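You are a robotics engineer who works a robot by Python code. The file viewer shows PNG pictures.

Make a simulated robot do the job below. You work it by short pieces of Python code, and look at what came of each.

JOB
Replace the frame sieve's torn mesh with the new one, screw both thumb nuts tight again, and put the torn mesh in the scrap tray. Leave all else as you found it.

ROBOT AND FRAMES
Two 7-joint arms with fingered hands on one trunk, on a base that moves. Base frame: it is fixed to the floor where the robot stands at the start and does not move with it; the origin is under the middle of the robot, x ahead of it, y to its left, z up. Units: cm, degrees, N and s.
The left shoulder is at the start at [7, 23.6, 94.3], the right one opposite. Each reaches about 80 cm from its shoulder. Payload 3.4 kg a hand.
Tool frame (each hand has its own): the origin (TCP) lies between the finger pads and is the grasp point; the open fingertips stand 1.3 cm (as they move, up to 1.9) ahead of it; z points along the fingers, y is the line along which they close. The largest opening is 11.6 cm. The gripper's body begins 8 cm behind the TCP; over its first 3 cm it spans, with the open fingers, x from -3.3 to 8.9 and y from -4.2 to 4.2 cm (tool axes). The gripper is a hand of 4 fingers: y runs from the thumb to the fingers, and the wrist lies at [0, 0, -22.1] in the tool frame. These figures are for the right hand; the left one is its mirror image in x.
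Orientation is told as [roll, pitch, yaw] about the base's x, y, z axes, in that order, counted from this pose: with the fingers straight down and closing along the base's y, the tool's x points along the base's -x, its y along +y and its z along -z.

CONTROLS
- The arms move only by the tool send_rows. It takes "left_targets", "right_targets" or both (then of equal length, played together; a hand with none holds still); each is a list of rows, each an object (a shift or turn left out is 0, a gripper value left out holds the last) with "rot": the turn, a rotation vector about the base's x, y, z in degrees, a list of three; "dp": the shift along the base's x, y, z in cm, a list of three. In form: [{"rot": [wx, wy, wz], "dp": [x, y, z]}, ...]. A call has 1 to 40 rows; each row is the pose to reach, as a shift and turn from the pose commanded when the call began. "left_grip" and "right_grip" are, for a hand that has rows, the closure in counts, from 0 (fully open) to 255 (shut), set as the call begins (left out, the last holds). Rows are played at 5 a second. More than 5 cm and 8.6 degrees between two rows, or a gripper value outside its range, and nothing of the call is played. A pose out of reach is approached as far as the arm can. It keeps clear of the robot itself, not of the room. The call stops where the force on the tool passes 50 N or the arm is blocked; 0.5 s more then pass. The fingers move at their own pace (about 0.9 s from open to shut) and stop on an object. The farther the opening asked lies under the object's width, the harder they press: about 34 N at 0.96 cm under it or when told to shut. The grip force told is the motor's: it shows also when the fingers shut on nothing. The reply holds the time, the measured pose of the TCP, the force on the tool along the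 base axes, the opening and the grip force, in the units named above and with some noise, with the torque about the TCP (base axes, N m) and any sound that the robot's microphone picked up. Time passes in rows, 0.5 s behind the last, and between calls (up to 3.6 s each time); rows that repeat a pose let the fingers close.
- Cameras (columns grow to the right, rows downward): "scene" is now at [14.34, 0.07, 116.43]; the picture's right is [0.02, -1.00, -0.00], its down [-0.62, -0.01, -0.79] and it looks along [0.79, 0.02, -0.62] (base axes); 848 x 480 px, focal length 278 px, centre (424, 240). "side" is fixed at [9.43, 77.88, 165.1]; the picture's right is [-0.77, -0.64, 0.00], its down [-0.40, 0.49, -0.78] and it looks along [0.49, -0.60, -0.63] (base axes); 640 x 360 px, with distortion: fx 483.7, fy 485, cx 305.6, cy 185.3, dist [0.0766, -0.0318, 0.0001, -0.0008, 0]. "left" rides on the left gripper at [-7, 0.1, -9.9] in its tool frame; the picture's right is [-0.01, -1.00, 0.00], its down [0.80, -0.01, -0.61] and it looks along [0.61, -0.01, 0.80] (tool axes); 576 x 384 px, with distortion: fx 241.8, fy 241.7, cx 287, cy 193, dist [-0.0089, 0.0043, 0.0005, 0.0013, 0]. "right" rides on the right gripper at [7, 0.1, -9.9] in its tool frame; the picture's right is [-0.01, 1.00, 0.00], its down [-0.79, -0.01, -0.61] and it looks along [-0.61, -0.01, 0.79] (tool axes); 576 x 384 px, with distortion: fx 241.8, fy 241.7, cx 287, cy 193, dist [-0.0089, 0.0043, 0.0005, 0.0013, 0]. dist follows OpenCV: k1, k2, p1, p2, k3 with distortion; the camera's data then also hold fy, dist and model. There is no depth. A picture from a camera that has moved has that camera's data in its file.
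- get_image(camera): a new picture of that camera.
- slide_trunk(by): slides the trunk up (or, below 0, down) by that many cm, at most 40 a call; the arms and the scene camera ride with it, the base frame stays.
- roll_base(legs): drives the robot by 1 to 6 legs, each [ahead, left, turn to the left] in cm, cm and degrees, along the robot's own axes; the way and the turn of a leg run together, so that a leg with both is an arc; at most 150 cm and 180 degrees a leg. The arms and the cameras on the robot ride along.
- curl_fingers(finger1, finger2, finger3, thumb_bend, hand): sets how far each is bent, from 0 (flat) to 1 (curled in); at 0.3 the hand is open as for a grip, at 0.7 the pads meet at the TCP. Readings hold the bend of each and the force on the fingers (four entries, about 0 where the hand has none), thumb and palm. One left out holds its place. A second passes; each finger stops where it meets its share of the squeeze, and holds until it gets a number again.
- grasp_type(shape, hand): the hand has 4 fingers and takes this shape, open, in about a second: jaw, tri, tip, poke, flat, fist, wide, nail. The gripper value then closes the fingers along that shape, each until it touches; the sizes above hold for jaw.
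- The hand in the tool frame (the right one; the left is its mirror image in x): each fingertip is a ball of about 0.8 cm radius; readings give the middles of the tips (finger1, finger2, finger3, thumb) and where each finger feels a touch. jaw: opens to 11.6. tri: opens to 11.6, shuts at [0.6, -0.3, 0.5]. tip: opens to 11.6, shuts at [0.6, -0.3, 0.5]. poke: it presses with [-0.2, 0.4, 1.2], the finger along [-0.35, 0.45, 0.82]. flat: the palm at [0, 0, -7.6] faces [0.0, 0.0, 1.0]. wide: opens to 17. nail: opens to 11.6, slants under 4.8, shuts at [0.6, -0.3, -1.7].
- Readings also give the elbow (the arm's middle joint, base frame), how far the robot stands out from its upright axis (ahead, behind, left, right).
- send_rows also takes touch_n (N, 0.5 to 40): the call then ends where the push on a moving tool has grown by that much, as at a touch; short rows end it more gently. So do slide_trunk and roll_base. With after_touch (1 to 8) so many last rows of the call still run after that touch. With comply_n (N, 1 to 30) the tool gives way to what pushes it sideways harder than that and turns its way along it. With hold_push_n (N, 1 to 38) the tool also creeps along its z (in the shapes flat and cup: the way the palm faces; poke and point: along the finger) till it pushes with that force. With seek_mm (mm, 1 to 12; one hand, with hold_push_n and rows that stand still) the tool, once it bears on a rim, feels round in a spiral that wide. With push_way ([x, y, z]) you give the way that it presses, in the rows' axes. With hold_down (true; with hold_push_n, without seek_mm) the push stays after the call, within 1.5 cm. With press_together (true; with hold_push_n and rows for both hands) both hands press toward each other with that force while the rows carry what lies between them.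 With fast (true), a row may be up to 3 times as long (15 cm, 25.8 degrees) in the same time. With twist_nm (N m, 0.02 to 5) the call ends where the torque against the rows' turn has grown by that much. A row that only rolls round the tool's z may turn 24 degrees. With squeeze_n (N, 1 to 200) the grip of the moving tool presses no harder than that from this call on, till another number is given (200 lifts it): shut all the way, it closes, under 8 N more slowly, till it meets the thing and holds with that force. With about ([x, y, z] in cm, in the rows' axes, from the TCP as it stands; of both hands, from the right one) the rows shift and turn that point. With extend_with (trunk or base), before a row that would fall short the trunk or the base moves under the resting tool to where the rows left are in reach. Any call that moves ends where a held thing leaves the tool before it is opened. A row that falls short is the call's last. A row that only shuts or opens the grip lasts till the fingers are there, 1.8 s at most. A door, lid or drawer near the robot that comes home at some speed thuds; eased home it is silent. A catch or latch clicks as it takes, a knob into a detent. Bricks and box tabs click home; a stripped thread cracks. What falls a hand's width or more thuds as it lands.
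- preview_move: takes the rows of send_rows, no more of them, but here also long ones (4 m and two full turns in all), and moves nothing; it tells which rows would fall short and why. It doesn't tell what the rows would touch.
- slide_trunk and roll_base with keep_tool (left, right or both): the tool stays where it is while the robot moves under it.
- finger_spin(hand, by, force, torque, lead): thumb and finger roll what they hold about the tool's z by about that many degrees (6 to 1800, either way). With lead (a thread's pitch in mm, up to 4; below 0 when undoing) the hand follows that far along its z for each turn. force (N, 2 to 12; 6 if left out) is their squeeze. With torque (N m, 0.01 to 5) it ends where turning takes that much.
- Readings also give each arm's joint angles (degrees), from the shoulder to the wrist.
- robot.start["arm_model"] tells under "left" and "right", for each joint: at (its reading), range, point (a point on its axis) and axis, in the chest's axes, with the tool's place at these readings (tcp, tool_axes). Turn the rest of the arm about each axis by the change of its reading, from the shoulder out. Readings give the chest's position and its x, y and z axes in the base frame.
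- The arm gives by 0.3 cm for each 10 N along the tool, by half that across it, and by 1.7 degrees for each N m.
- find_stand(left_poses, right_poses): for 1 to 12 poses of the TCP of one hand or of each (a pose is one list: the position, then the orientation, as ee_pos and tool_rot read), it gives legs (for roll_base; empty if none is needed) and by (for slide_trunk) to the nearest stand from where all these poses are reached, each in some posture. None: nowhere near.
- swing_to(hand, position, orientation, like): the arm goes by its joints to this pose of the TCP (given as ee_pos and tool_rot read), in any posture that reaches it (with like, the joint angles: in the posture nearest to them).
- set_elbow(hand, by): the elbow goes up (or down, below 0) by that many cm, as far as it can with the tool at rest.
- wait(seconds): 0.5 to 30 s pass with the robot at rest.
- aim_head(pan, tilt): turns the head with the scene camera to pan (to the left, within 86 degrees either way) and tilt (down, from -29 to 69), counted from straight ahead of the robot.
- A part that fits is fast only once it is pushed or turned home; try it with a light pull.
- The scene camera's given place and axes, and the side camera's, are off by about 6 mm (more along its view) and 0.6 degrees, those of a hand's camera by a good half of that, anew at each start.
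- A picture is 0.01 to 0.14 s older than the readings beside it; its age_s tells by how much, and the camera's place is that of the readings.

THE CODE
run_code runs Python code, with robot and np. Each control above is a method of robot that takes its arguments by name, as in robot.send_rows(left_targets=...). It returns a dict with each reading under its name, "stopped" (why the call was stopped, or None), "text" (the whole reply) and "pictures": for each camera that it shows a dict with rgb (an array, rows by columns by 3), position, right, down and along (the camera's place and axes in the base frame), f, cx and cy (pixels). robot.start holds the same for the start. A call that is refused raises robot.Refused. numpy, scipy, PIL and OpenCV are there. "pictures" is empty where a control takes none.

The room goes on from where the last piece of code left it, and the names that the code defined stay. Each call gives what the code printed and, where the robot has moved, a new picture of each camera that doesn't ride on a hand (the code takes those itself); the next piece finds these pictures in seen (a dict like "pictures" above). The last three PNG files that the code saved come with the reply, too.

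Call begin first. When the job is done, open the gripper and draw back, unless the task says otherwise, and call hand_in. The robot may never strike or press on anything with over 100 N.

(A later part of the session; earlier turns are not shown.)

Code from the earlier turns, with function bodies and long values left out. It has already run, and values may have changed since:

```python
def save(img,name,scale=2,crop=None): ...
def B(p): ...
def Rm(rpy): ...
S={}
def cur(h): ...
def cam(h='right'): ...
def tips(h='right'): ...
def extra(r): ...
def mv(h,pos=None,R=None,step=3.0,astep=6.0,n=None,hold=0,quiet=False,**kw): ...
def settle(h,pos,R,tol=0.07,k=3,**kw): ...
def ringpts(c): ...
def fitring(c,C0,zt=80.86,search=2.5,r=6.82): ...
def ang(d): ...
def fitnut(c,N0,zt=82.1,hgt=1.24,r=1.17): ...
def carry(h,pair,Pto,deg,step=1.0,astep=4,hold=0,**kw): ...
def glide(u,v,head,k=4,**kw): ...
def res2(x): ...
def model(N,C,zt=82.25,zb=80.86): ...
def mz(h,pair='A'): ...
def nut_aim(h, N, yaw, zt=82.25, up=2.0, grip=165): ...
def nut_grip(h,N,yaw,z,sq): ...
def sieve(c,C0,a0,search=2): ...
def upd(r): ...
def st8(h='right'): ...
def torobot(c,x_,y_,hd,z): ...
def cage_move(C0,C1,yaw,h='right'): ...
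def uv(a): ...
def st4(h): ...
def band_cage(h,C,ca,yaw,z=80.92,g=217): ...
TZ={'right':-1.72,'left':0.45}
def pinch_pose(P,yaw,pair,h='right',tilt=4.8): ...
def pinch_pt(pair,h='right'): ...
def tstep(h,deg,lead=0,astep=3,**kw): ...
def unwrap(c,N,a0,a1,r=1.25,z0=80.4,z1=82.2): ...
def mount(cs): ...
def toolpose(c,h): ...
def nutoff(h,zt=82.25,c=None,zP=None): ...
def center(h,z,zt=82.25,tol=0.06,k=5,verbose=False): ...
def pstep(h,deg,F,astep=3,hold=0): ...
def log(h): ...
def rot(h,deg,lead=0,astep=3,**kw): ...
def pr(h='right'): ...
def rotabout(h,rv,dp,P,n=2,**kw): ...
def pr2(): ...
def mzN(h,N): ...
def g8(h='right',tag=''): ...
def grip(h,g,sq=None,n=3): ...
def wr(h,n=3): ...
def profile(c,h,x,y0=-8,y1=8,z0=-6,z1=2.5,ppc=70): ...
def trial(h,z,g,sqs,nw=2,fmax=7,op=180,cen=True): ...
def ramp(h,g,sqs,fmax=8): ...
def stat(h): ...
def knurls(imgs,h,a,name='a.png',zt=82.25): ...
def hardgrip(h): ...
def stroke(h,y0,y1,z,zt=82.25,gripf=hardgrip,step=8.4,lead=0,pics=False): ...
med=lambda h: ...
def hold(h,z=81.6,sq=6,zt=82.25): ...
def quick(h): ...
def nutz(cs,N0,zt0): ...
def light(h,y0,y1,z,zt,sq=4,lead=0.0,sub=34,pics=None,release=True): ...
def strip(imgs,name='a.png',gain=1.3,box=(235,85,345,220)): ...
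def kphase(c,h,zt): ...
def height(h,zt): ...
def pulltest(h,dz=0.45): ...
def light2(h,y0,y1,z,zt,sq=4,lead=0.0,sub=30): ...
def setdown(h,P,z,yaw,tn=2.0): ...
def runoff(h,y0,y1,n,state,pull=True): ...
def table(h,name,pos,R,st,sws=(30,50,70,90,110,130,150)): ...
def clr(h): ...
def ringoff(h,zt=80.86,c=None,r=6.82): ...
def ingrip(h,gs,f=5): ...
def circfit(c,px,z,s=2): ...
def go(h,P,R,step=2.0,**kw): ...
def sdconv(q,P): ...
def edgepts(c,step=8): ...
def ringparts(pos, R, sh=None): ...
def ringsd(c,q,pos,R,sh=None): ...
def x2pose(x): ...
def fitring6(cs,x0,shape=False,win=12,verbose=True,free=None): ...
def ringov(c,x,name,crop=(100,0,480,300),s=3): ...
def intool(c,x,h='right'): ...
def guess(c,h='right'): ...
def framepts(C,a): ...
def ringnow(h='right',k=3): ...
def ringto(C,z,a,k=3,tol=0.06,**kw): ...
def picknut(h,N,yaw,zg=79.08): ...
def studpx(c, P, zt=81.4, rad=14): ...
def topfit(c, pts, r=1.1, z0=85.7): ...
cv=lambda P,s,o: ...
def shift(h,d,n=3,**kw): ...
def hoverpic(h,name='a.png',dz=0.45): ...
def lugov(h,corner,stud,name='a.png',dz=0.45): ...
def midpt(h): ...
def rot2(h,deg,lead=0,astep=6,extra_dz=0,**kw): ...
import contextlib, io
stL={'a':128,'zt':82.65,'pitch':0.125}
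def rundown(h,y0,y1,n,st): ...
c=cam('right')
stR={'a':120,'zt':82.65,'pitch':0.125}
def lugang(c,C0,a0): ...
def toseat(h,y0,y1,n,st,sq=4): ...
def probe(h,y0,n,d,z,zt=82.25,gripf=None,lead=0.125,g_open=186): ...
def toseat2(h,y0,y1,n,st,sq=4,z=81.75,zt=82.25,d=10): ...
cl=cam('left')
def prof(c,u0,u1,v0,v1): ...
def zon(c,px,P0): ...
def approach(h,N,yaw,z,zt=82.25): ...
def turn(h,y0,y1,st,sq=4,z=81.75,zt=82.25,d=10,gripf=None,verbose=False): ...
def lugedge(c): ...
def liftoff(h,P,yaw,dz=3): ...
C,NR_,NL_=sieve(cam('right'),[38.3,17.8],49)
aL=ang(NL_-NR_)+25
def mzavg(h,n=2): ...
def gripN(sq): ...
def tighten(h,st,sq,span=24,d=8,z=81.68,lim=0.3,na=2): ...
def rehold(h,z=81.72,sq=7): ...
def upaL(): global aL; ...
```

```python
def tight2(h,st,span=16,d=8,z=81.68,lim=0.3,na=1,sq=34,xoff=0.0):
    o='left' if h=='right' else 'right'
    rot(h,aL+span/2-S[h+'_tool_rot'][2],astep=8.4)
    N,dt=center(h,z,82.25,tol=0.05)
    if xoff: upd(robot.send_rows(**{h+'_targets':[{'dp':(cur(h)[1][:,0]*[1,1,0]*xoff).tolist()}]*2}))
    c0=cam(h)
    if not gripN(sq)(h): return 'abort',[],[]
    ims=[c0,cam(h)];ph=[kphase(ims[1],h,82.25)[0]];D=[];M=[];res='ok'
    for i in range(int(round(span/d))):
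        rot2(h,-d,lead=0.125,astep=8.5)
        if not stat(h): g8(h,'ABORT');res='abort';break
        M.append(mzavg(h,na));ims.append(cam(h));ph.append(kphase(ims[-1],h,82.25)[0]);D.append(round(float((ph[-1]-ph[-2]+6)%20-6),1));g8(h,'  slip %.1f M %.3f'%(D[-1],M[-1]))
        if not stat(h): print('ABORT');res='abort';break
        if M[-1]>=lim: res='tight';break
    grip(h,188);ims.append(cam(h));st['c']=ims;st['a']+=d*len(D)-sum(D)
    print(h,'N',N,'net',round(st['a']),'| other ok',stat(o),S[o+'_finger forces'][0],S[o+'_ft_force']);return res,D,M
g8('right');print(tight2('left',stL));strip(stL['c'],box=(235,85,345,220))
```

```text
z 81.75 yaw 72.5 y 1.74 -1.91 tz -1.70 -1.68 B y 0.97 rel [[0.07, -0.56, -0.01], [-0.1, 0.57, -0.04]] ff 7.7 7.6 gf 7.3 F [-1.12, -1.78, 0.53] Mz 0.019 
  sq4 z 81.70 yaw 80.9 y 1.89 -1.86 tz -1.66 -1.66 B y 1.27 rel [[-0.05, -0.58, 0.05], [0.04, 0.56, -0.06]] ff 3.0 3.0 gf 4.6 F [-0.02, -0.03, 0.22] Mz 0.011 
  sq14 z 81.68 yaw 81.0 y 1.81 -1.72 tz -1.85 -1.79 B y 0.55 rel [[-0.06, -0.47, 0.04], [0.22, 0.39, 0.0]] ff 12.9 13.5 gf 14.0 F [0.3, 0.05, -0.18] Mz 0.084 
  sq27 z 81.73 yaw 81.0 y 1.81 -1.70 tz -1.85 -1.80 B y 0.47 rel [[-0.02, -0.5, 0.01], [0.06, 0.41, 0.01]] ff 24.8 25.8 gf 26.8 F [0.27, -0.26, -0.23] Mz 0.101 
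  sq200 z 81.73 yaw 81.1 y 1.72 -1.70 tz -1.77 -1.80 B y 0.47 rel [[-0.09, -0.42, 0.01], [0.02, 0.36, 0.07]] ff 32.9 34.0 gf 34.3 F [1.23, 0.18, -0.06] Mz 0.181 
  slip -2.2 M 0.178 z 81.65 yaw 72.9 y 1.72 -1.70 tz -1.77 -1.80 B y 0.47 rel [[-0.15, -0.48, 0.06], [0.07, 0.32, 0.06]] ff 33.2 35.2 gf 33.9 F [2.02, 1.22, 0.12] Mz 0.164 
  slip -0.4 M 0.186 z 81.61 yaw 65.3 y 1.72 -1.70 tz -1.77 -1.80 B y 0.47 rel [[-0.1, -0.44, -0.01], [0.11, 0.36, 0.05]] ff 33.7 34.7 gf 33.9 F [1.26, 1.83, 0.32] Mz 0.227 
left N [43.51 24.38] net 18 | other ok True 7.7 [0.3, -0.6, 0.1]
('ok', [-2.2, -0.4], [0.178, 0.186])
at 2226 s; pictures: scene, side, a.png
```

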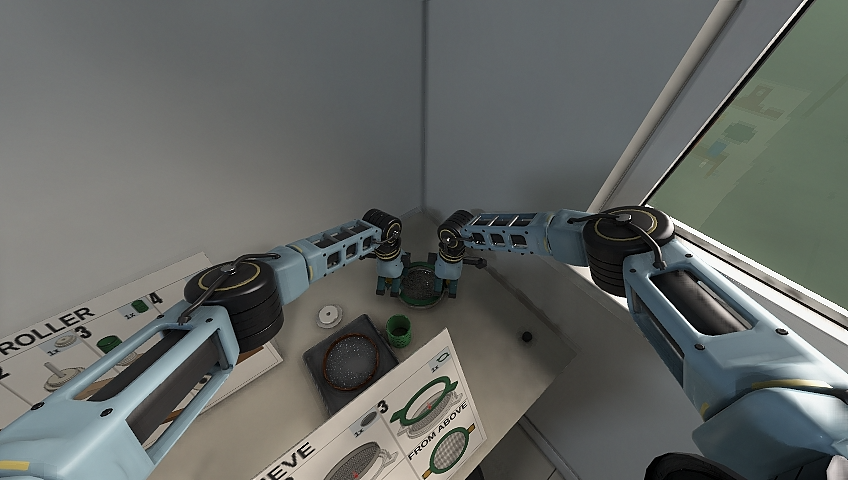

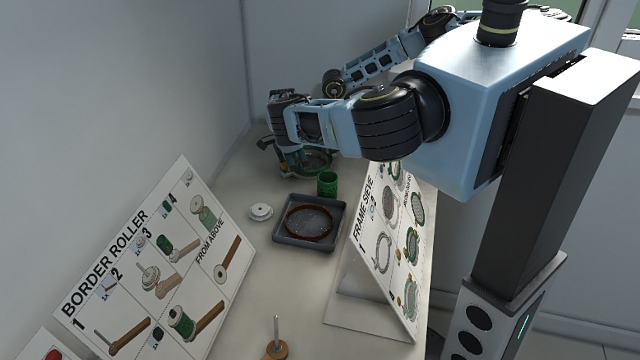

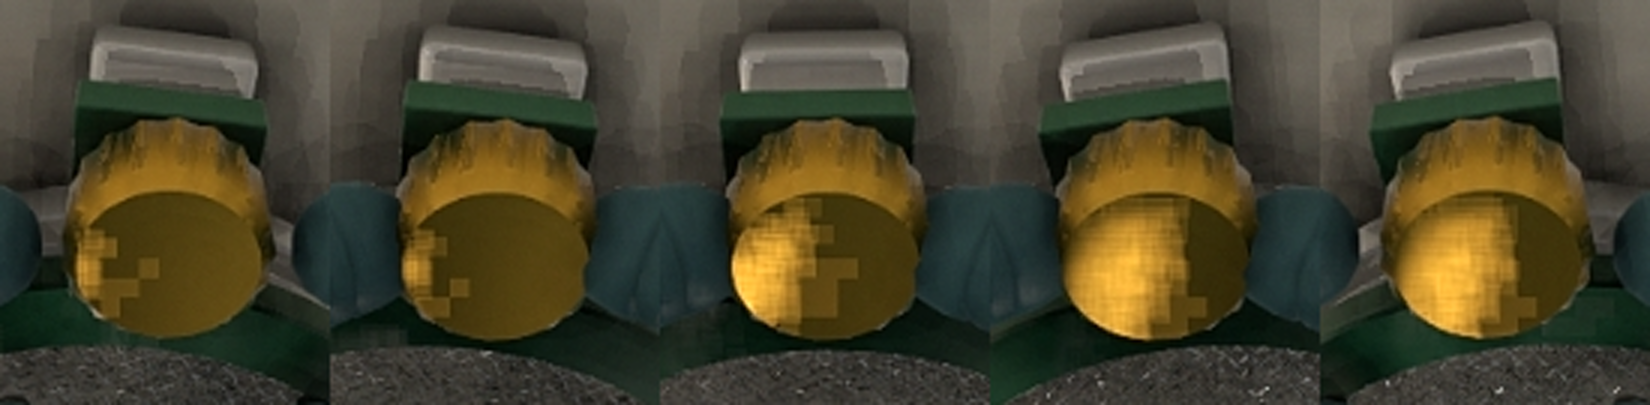

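```python
res=tight2('left',stL,lim=0.27);print(res);strip(stL['c'],box=(235,85,345,220))
upaL();grip('right',188,n=2);rehold('left')
res=tight2('right',stR,lim=0.27);print(res);strip(stR['c'],'b.png',box=(235,85,345,220))
```

```text
sq4 z 81.59 yaw 80.5 y 1.88 -1.87 tz -1.72 -1.81 B y 1.29 rel [[0.03, -0.56, 0.01], [0.13, 0.67, -0.01]] ff 2.9 2.9 gf 3.6 F [0.07, 0.46, -0.05] Mz 0.018 
  sq14 z 81.57 yaw 80.5 y 1.70 -1.90 tz -1.85 -1.85 B y 0.62 rel [[0.14, -0.43, -0.01], [0.0, 0.61, 0.07]] ff 12.8 12.8 gf 13.7 F [0.0, -0.29, -0.12] Mz -0.01 
  sq27 z 81.57 yaw 80.5 y 1.68 -1.62 tz -1.80 -1.83 B y 0.54 rel [[0.13, -0.4, 0.02], [-0.02, 0.34, 0.01]] ff 27.2 27.1 gf 26.3 F [-0.07, -0.52, 0.0] Mz -0.04 
  sq200 z 81.56 yaw 80.4 y 1.68 -1.62 tz -1.80 -1.83 B y 0.54 rel [[0.11, -0.41, 0.03], [-0.03, 0.49, -0.01]] ff 33.1 33.0 gf 34.4 F [-0.15, 0.26, -0.13] Mz -0.093 
  slip 7.4 M 0.178 z 81.64 yaw 72.9 y 1.68 -1.62 tz -1.80 -1.83 B y 0.54 rel [[-0.05, -0.42, -0.04], [0.06, 0.43, -0.02]] ff 33.2 34.6 gf 33.7 F [1.31, -1.44, 0.19] Mz 0.181 
  slip -3.4 M 0.162 z 81.60 yaw 65.0 y 1.68 -1.62 tz -1.80 -1.83 B y 0.54 rel [[-0.01, -0.41, 0.06], [-0.03, 0.39, 0.01]] ff 33.1 34.5 gf 34.3 F [1.12, -0.69, 0.11] Mz 0.174 
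left N [43.57 24.6 ] net 30 | other ok True 8.5 [0.6, 0.2, -0.8]
('ok', [7.4, -3.4], [0.178, 0.162])
nuts [43.27 24.63] [32.64 11.8 ] aL 75.3
hold left True (array([43.29, 24.59]), array([ 0.02, -0.01]))
  sq4 z 81.63 yaw 83.6 y 1.92 -1.90 tz -1.74 -1.79 B y 1.46 rel [[-0.05, -0.61, -0.08], [-0.1, 0.62, -0.03]] ff 3.8 4.1 gf 4.2 F [0.24, 0.07, 0.08] Mz -0.034 
  sq14 z 81.61 yaw 83.6 y 1.74 -1.80 tz -1.76 -1.78 B y 0.71 rel [[0.03, -0.46, 0.02], [-0.16, 0.52, -0.04]] ff 13.8 14.3 gf 14.0 F [0.24, 0.07, 0.16] Mz -0.043 
  sq27 z 81.64 yaw 83.6 y 1.78 -1.80 tz -1.80 -1.78 B y 0.55 rel [[0.02, -0.51, 0.09], [0.01, 0.49, 0.03]] ff 18.4 19.2 gf 11.7 F [0.81, 0.9, 0.22] Mz -0.044 
  sq200 z 81.66 yaw 83.5 y 1.78 -1.80 tz -1.80 -1.78 B y 0.57 rel [[0.04, -0.55, 0.11], [0.01, 0.52, -0.09]] ff 16.8 17.6 gf 15.7 F [1.04, 1.16, 0.56] Mz -0.092 
  slip 11.8 M 0.101 z 81.61 yaw 75.6 y 1.74 -1.74 tz -1.73 -1.80 B y 0.54 rel [[-0.01, -0.46, -0.02], [-0.13, 0.54, 0.11]] ff 32.7 32.6 gf 34.1 F [0.16, 0.54, -0.61] Mz 0.065 
  slip 1.7 M 0.128 z 81.77 yaw 67.8 y 1.74 -1.74 tz -1.73 -1.80 B y 0.54 rel [[-0.13, -0.42, 0.05], [-0.1, 0.5, -0.01]] ff 33.5 32.7 gf 33.7 F [-0.69, 0.16, 0.06] Mz 0.137 
right N [32.63 11.85] net 179 | other ok True 6.9 [-0.1, -0.2, -0.3]
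('ok', [11.8, 1.7], [0.101, 0.128])
at 2250 s; pictures: scene, side, a.png, b.png
```

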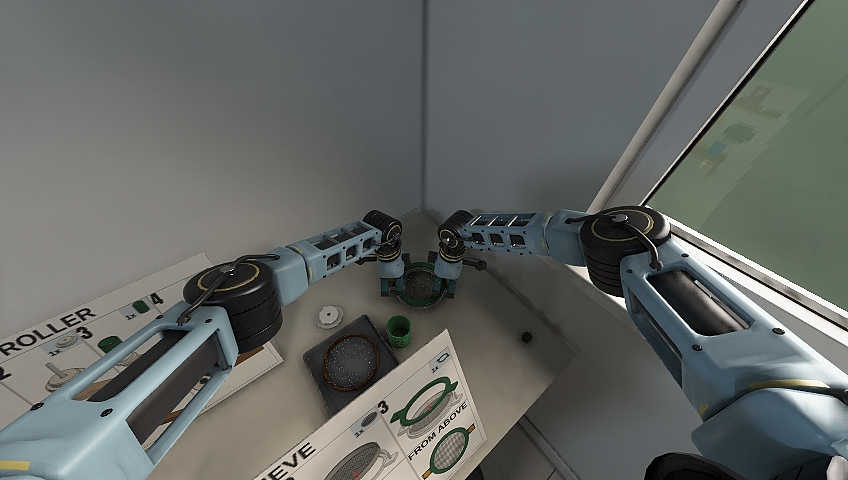

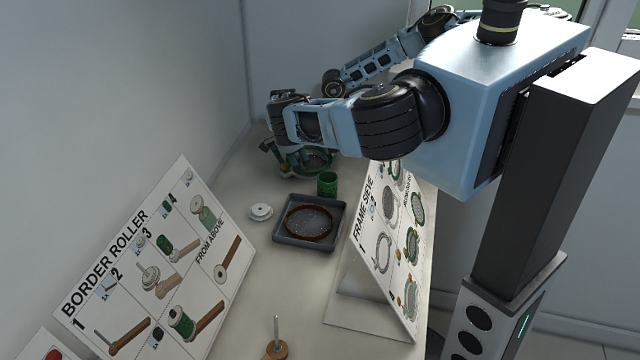

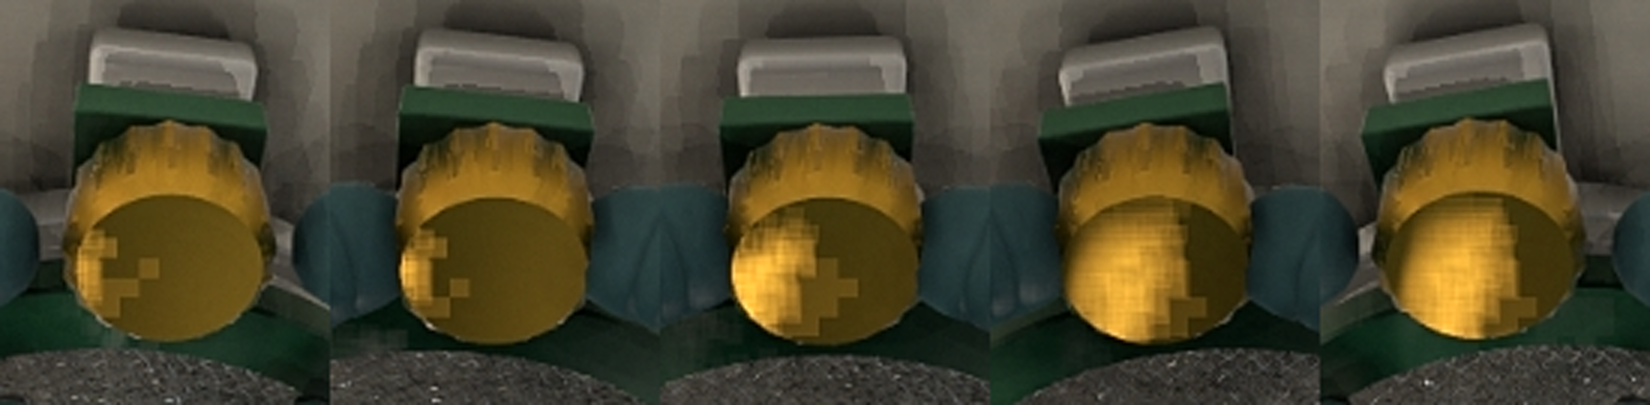

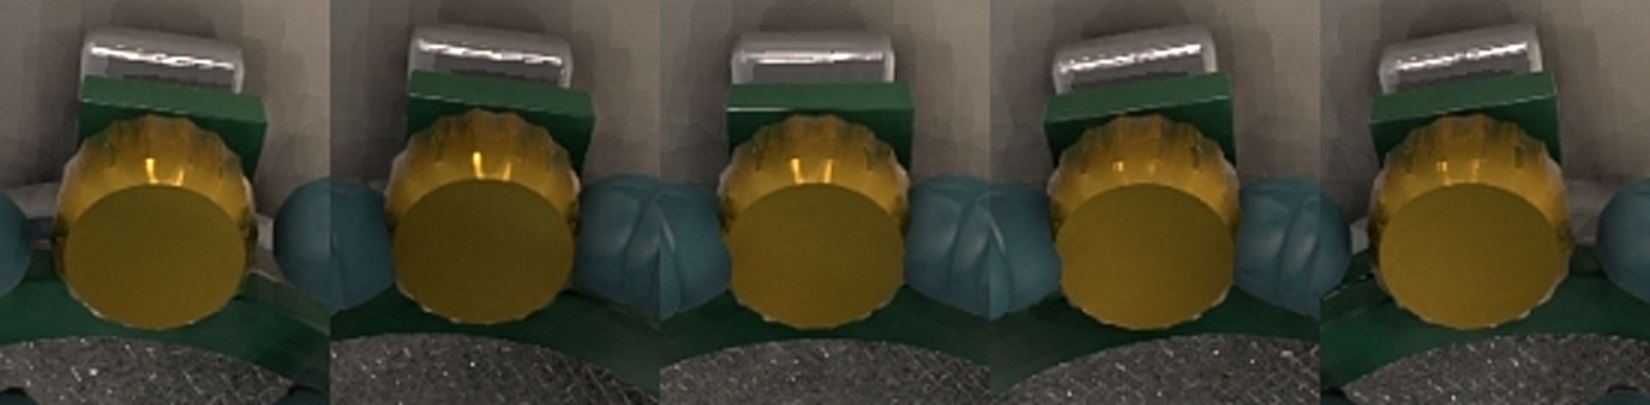

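```python
def quiet2(h,st,**kw):
    with contextlib.redirect_stdout(io.StringIO()) as f: res=tight2(h,st,**kw)
    L=f.getvalue().split('\n')
    if res[0]=='abort': print(f.getvalue())
    else: print(res,[l for l in L if 'net' in l][0],'|',[l for l in L if 'slip' in l][-1][20:70])
    return res
for k in range(4):
    res=quiet2('right',stR,span=24,lim=0.22)
    if res[0]!='ok' or not stat('left'): break
strip(stR['c'],box=(235,85,345,220))
```

```text
('ok', [1.8, 3.8, -5.2], [0.18, 0.202, 0.183]) right N [32.95 11.54] net 202 | other ok True 7.0 [-0.2, -0.3, 0.7] | z 81.60 yaw 64.0 y 1.80 -1.74 tz -1.73 -1.85 B y 0
('tight', [9.2, 2.8], [0.029, 0.22]) right N [32.97 11.51] net 206 | other ok True 7.4 [-0.8, 0.0, -0.1] |  81.49 yaw 71.6 y 1.64 -1.73 tz -1.82 -1.79 B y 0.
at 2271 s; pictures: scene, side, a.png
```

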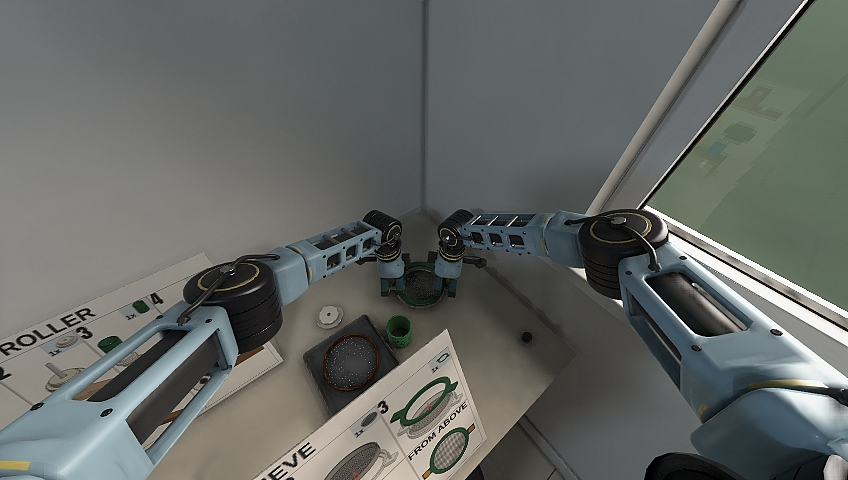

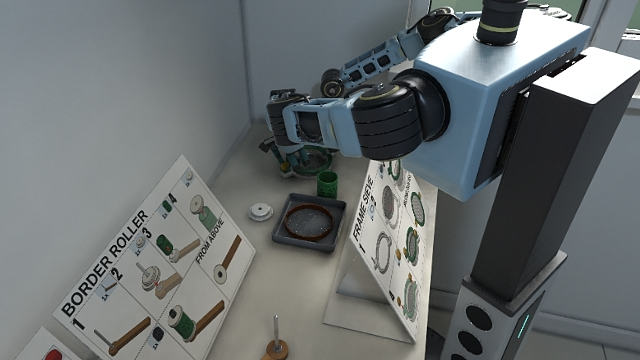

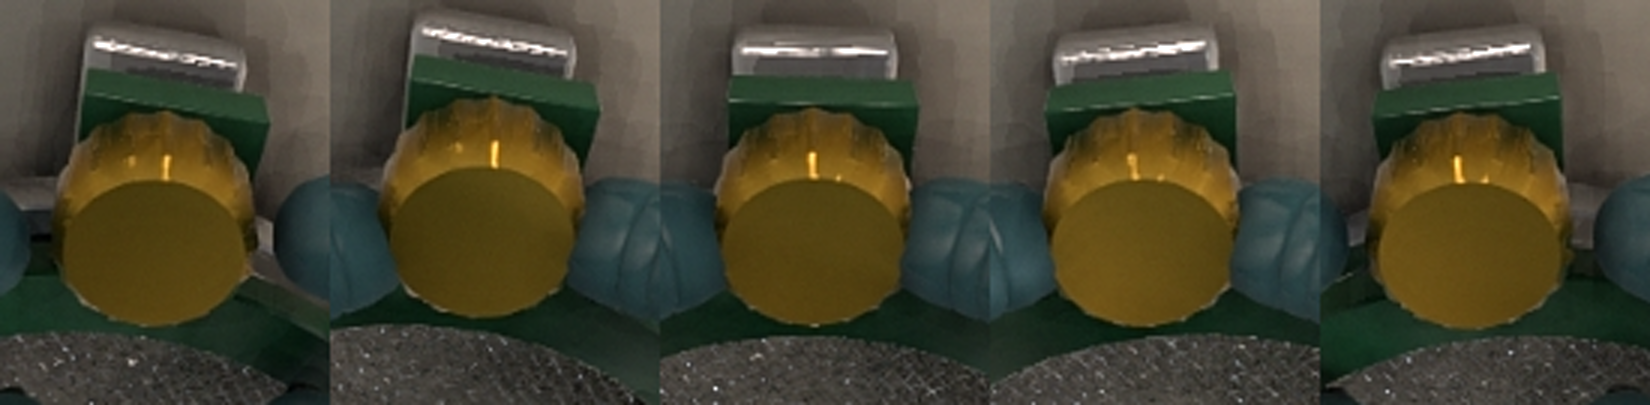

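```python
upaL();grip('left',188,n=2);rehold('right')
for k in range(4):
    res=quiet2('left',stL,span=24,lim=0.28,z=81.72)
    if res[0]!='ok' or not stat('right'): break
strip(stL['c'],box=(235,85,345,220))
```

```text
nuts [43.26 24.58] [32.88 11.6 ] aL 76.3
hold right True (array([32.97, 11.47]), array([ 0.01, -0.01]))
  sq4 z 81.75 yaw 88.6 y 1.91 -1.94 tz -1.76 -1.66 B y 1.54 rel [[-0.18, -0.69, 0.04], [0.01, 0.7, 0.04]] ff 4.0 4.3 gf 4.0 F [0.27, -0.3, 0.05] Mz 0.016 
  sq14 z 81.71 yaw 88.6 y 1.83 -1.78 tz -1.68 -1.79 B y 0.72 rel [[-0.02, -0.54, -0.06], [0.13, 0.49, -0.01]] ff 13.4 13.8 gf 14.1 F [0.45, -0.17, 0.16] Mz 0.07 
  sq27 z 81.71 yaw 88.7 y 1.75 -1.63 tz -1.80 -1.81 B y 0.56 rel [[0.0, -0.41, -0.07], [0.18, 0.27, 0.02]] ff 26.0 26.6 gf 26.5 F [0.18, -0.09, -0.05] Mz 0.13 
  sq200 z 81.71 yaw 88.7 y 1.75 -1.63 tz -1.80 -1.81 B y 0.52 rel [[0.06, -0.43, 0.03], [0.18, 0.27, 0.09]] ff 33.3 34.1 gf 34.1 F [0.85, -0.02, 0.2] Mz 0.169 
  slip 9.8 M 0.118 z 81.59 yaw 80.6 y 1.68 -1.63 tz -1.78 -1.81 B y 0.52 rel [[0.13, -0.51, -0.03], [0.15, 0.25, 0.0]] ff 31.2 33.3 gf 33.3 F [1.1, 2.77, -0.04] Mz 0.129 
  slip 1.8 M 0.247 z 81.65 yaw 72.7 y 1.68 -1.63 tz -1.78 -1.81 B y 0.52 rel [[0.05, -0.56, -0.03], [0.22, 0.31, -0.02]] ff 31.3 34.1 gf 34.2 F [2.4, 3.53, -0.26] Mz 0.265 
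ABORT z 81.73 yaw 64.5 y 1.45 -1.49 tz -1.77 -1.91 B y 0.33 rel [[0.35, -0.24, 0.15], [0.17, 0.19, 0.57]] ff 30.9 33.2 gf 33.7 F [1.1, 3.2, 0.1] Mz 0.112 
left N [43.31 24.69] net 35 | other ok True 3.0 [0.7, -1.1, 0.2]
at 2285 s; pictures: scene, side, a.png
```

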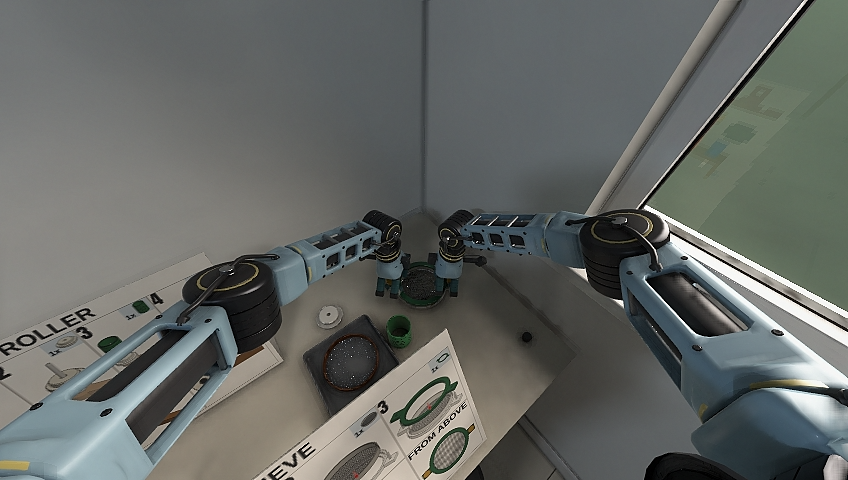

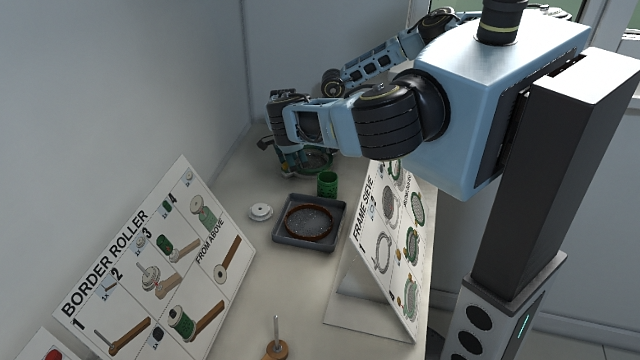

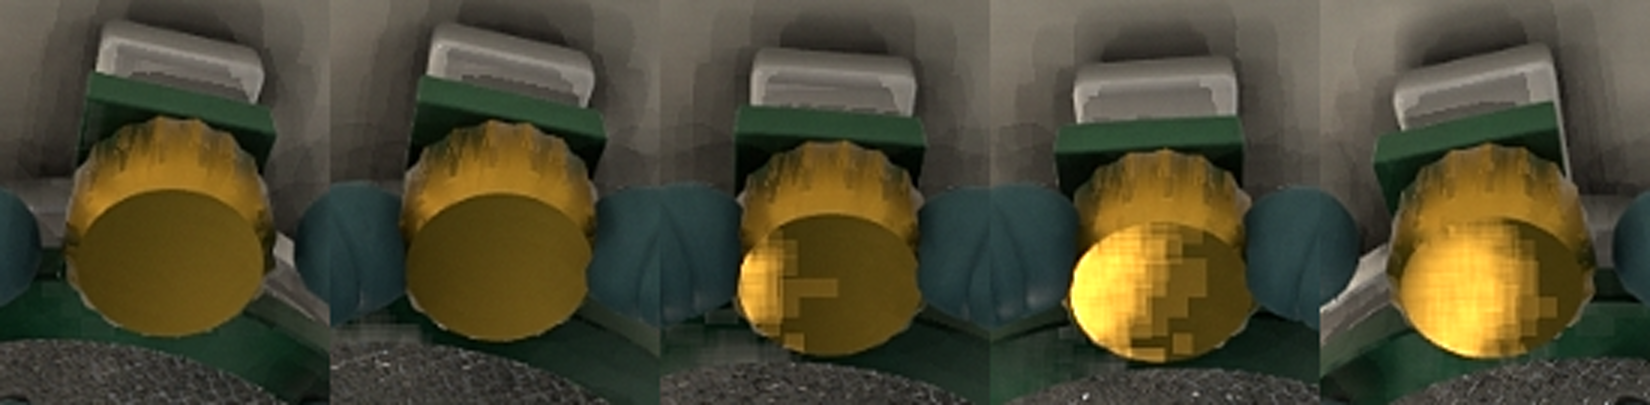

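```python
upaL();rehold('right',sq=8)
for k in range(3):
    res=quiet2('left',stL,span=16,d=5.33,lim=0.29,z=81.66)
    if res[0]!='ok' or not stat('right'): break
strip(stL['c'],box=(235,85,345,220))
```

```text
nuts [43.07 24.47] [32.83 11.22] aL 77.3
hold right True (array([32.76, 11.21]), array([-0.02, -0.03]))
('ok', [0.5, -0.8, 0.9], [0.246, 0.247, 0.278]) left N [42.94 24.58] net 50 | other ok True 8.3 [0.2, 0.4, 0.2] |  81.65 yaw 70.0 y 1.74 -1.69 tz -1.81 -1.82 B y 0.
('tight', [1.5, 3.2], [0.147, 0.311]) left N [42.83 24.58] net 56 | other ok True 8.2 [-0.1, 0.3, -0.1] |  81.82 yaw 74.7 y 1.74 -1.76 tz -1.82 -1.73 B y 0.
at 2310 s; pictures: scene, side, a.png
```

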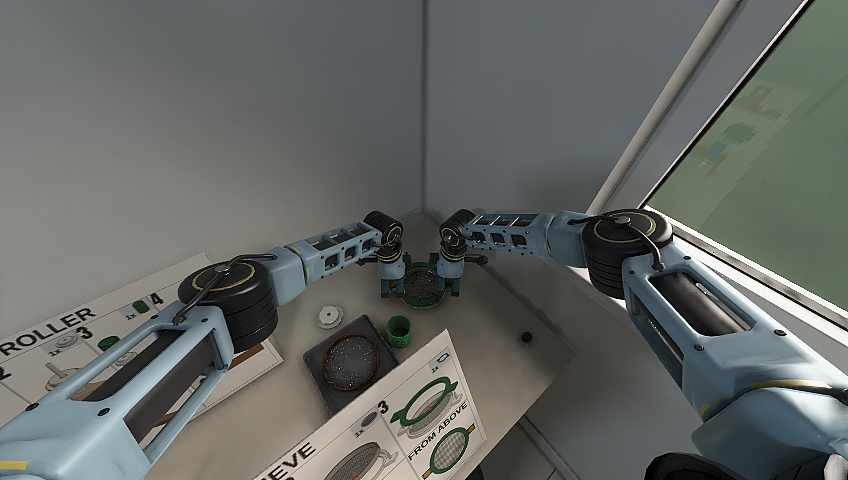

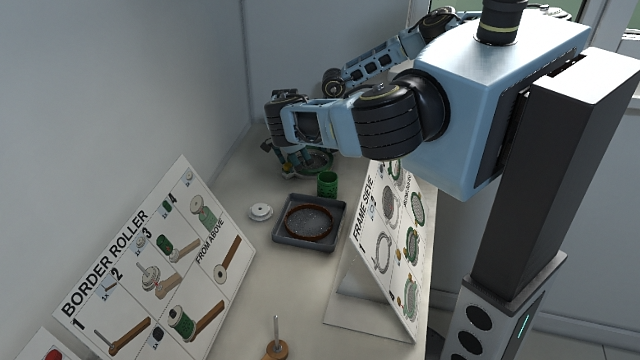

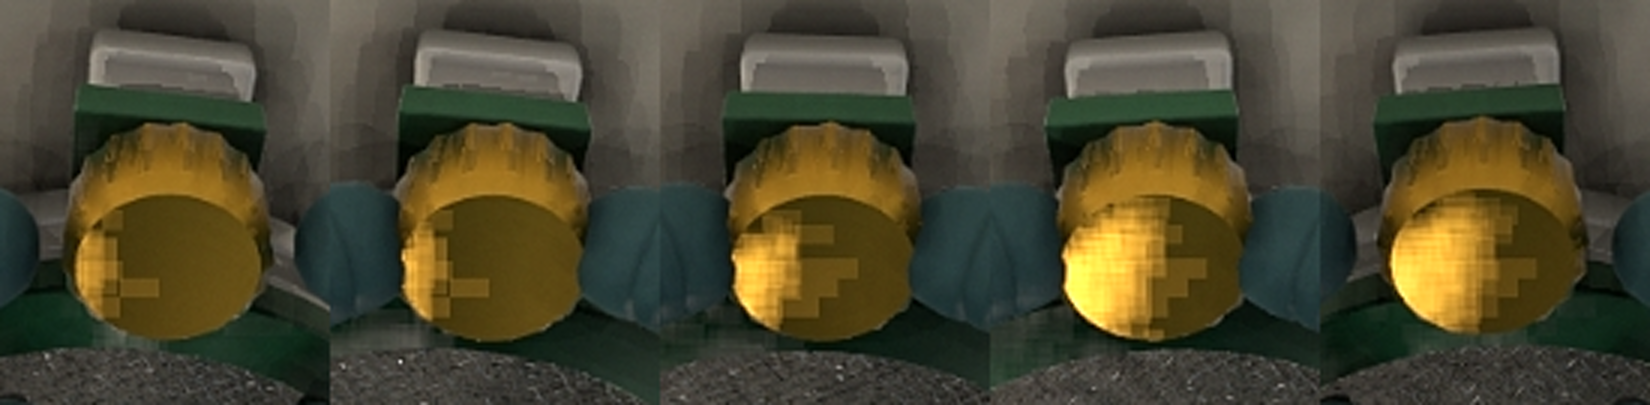

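```python
upaL();grip('right',188,n=2);rehold('left',sq=8)
for k in range(5):
    res=quiet2('right',stR,span=16,d=5.33,lim=0.29,z=81.68)
    if res[0]!='ok' or not stat('left'): break
strip(stR['c'],box=(235,85,345,220))
```

```text
nuts [42.66 24.5 ] [32.86 11.13] aL 78.8
hold left True (array([42.73, 24.78]), array([0.03, 0.  ]))
('ok', [4.6, 6.8, 2.9], [0.021, 0.139, 0.258]) right N [32.78 11.17] net 208 | other ok True 7.6 [-0.8, 0.4, 0.0] |  81.71 yaw 71.3 y 1.83 -1.62 tz -1.81 -1.83 B y 0.
('ok', [4.6, 2.3, 1.0], [0.18, 0.265, 0.248]) right N [32.87 11.21] net 216 | other ok True 8.9 [-0.7, -1.2, -0.5] |  81.62 yaw 70.9 y 1.68 -1.69 tz -1.71 -1.77 B y 0.
('tight', [0.2], [0.297]) right N [32.69 11.24] net 221 | other ok True 8.8 [-0.3, 0.5, -0.1] |  81.66 yaw 81.5 y 1.70 -1.67 tz -1.65 -1.85 B y 0.
at 2347 s; pictures: scene, side, a.png
```

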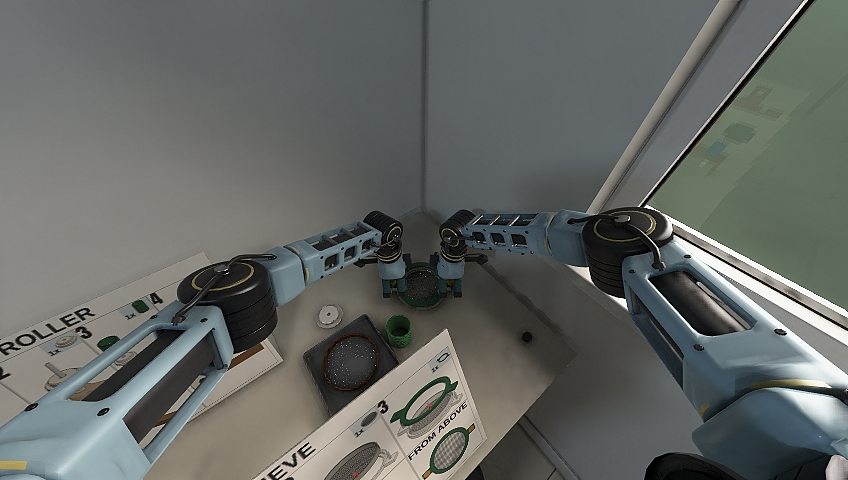

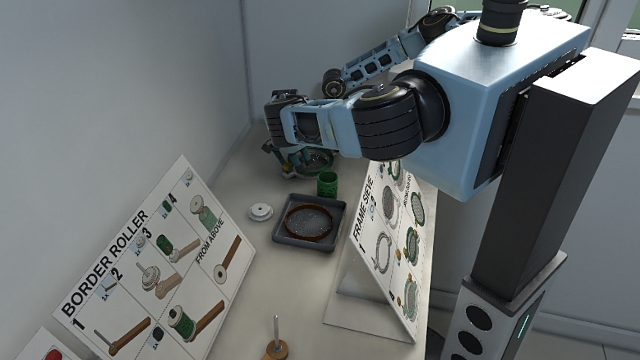

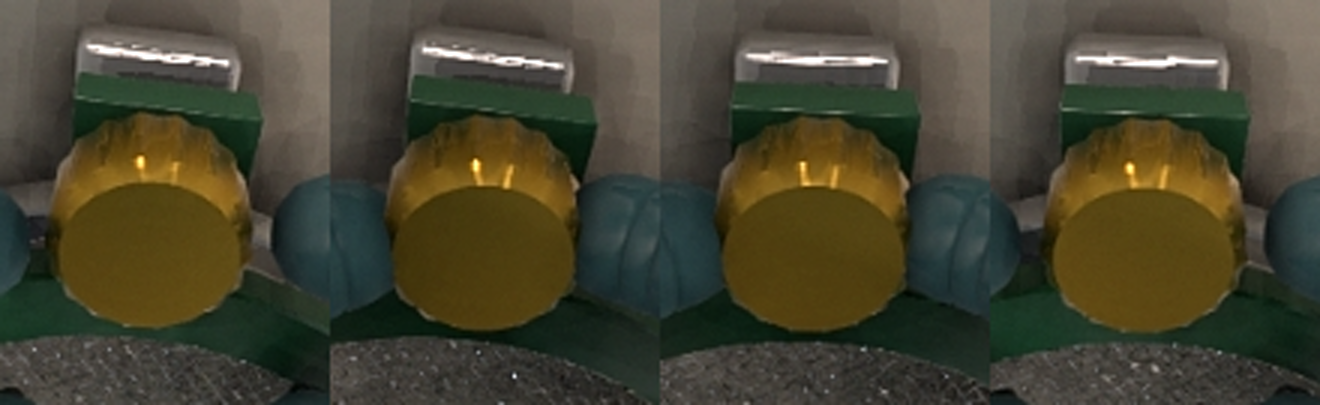

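```python
res=quiet2('right',stR,span=16,d=4,lim=0.305,z=81.68,na=2);extra(S)
upaL();grip('left',188,n=2);rehold('right',sq=8)
res=quiet2('left',stL,span=16,d=4,lim=0.30,z=81.66,na=2);extra(S)
strip(stR['c'],box=(235,85,345,220));strip(stL['c'],'b.png',box=(235,85,345,220))
```

```text
('tight', [4.3, 1.7, 4.5], [0.248, 0.275, 0.305]) right N [32.65 11.33] net 223 | other ok True 8.8 [-0.2, -0.5, 0.0] |  81.67 yaw 75.7 y 1.80 -1.72 tz -1.72 -1.81 B y 0.
nuts [42.66 24.73] [32.57 11.43] aL 77.8
hold right True (array([32.59, 11.35]), array([ 0.03, -0.04]))
('tight', [7.1, 1.9, 1.5, -0.1], [0.043, 0.191, 0.257, 0.316]) left N [42.96 24.56] net 62 | other ok True 8.2 [-1.3, 0.2, -0.1] | z 81.66 yaw 70.5 y 1.79 -1.62 tz -1.68 -1.70 B y 0
at 2377 s; pictures: scene, side, a.png, b.png
```

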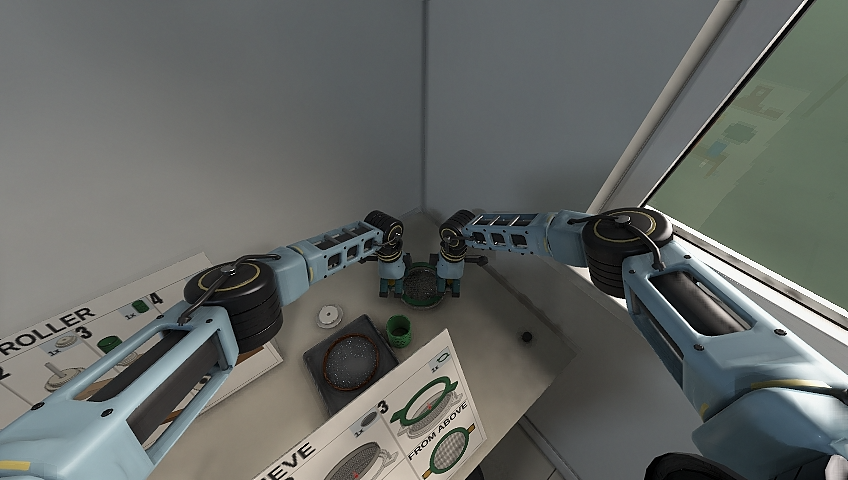

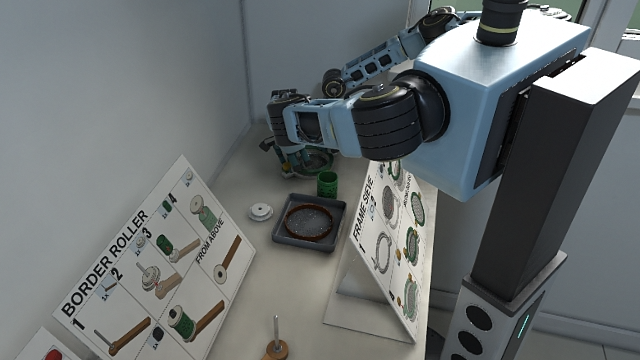

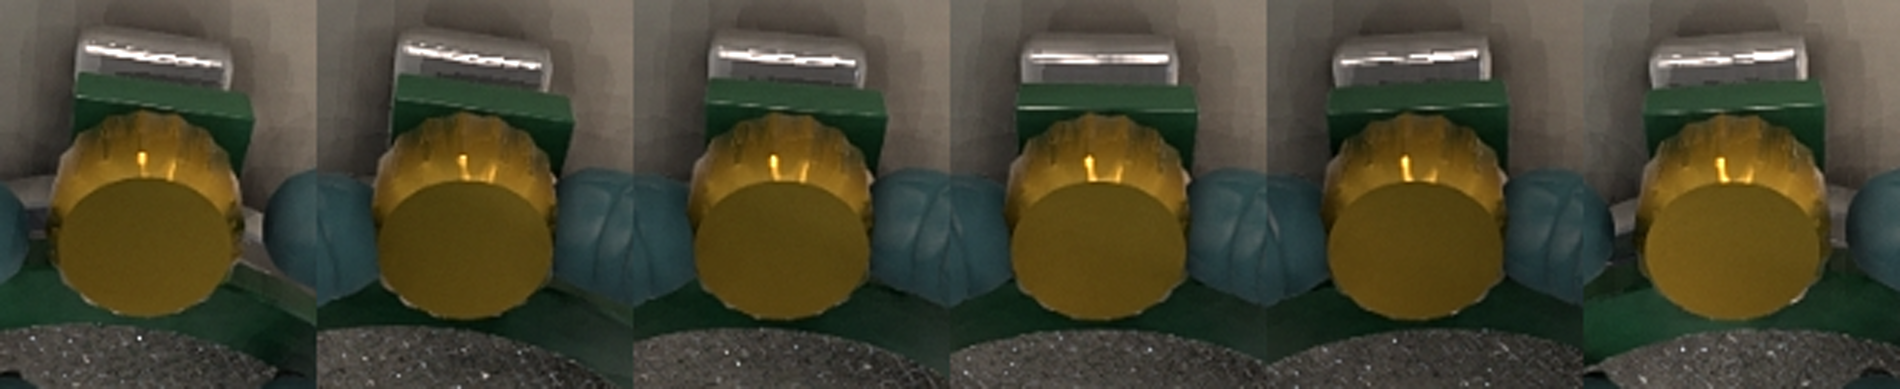

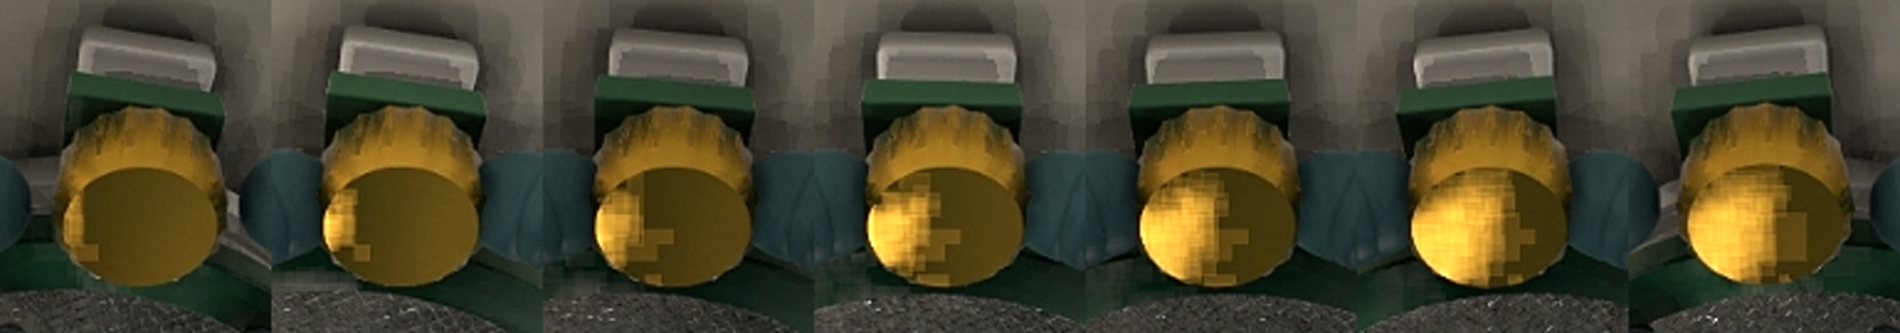

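```python
grip('right',188,200,n=2);grip('left',188,n=2)
liftoff('left',[48,33,92],80,dz=3.5)
liftoff('right',None,0,dz=3.5)
p,R=cur('right');mv('right',B([37.7,18,87]),Rm([0,0,63]),step=1.5,quiet=True)
r=upd(robot.slide_trunk(by=3,keep_tool='right'));extra(r)
upd(robot.grasp_type(shape='jaw',hand='right'));TZ['right']=0.5;grip('right',135,200,n=5);clr('right');clr('left')
c=cam('right');C,NR_,NL_=sieve(c,[37.7,18],53);xs=fitring6([c],[*C,80.85,0,0,ang(NL_-NR_)]);ringov(c,xs,'a.png')
cl=cam('left');save(np.clip(cl['rgb']*1.3,0,255).astype(np.uint8),'b.png',2)
```

```text
left clear [29.6, 12.9] el [ 39.8  61.5 119. ] tcp [47.02 31.25 90.22] chest 125.45
   right clear [4.5, 16.1] el [  6.1   7.2 120.2] tcp [33.86 13.06 83.61] chest 125.45
   right clear [7.3, 14.0] el [ 10.8  12.9 122.6] tcp [37.81 17.98 86.97] chest 128.23
   left clear [29.6, 15.7] el [ 40.   61.5 121.9] tcp [46.9  31.26 93.27] chest 128.23
C [37.66 17.93] 159 NR None 0 NL [42.8  24.34] 0.61 
Traceback (most recent call last):
  File "code219", line 7, in <module>
    c=cam('right');C,NR_,NL_=sieve(c,[37.7,18],53);xs=fitring6([c],[*C,80.85,0,0,ang(NL_-NR_)]);ringov(c,xs,'a.png')
                                                                                     ~~~^~~~
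TypeError: unsupported operand type(s) for -: 'float' and 'NoneType'
at 2392 s; pictures: scene, side
```

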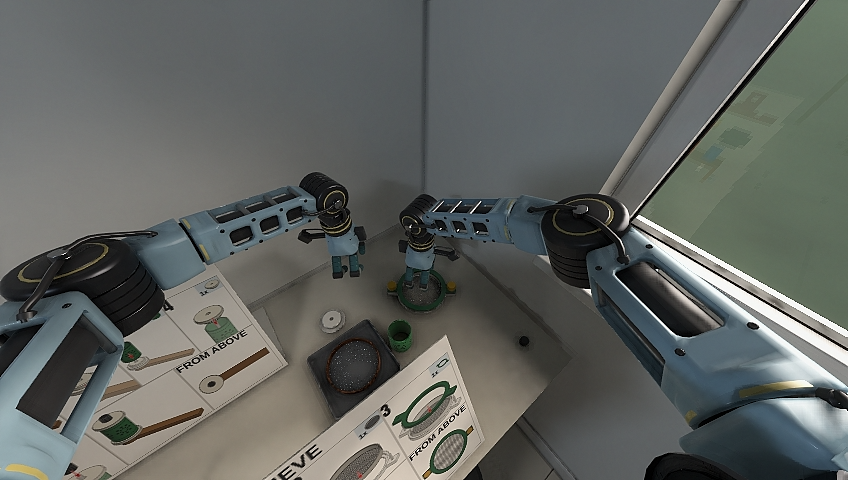

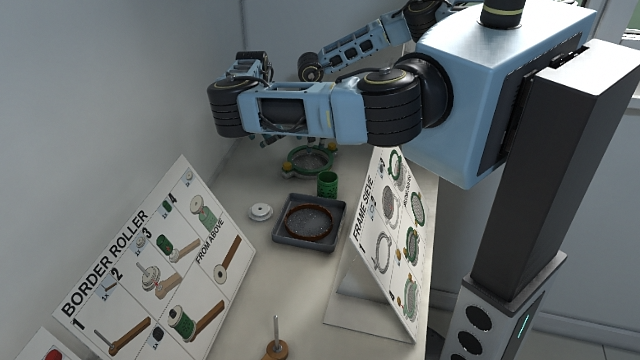

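```python
xs=fitring6([c],[*C,80.85,0,0,ang(NL_-C)]);ringov(c,xs,'a.png')
cl=cam('left');save(np.clip(cl['rgb']*1.3,0,255).astype(np.uint8),'b.png',2)
s0=robot.start['pictures']['side']['rgb'];s1=seen['side']['rgb']
save(np.clip(np.hstack([s0[110:270,220:450],s1[110:270,220:450]])*1.3,0,255).astype(np.uint8),'c.png',4)
```

```text
fit [37.65 17.91 80.88  0.58 -0.27 51.91] n 334 rms 0.88
at 2392 s; pictures: a.png, b.png, c.png
```

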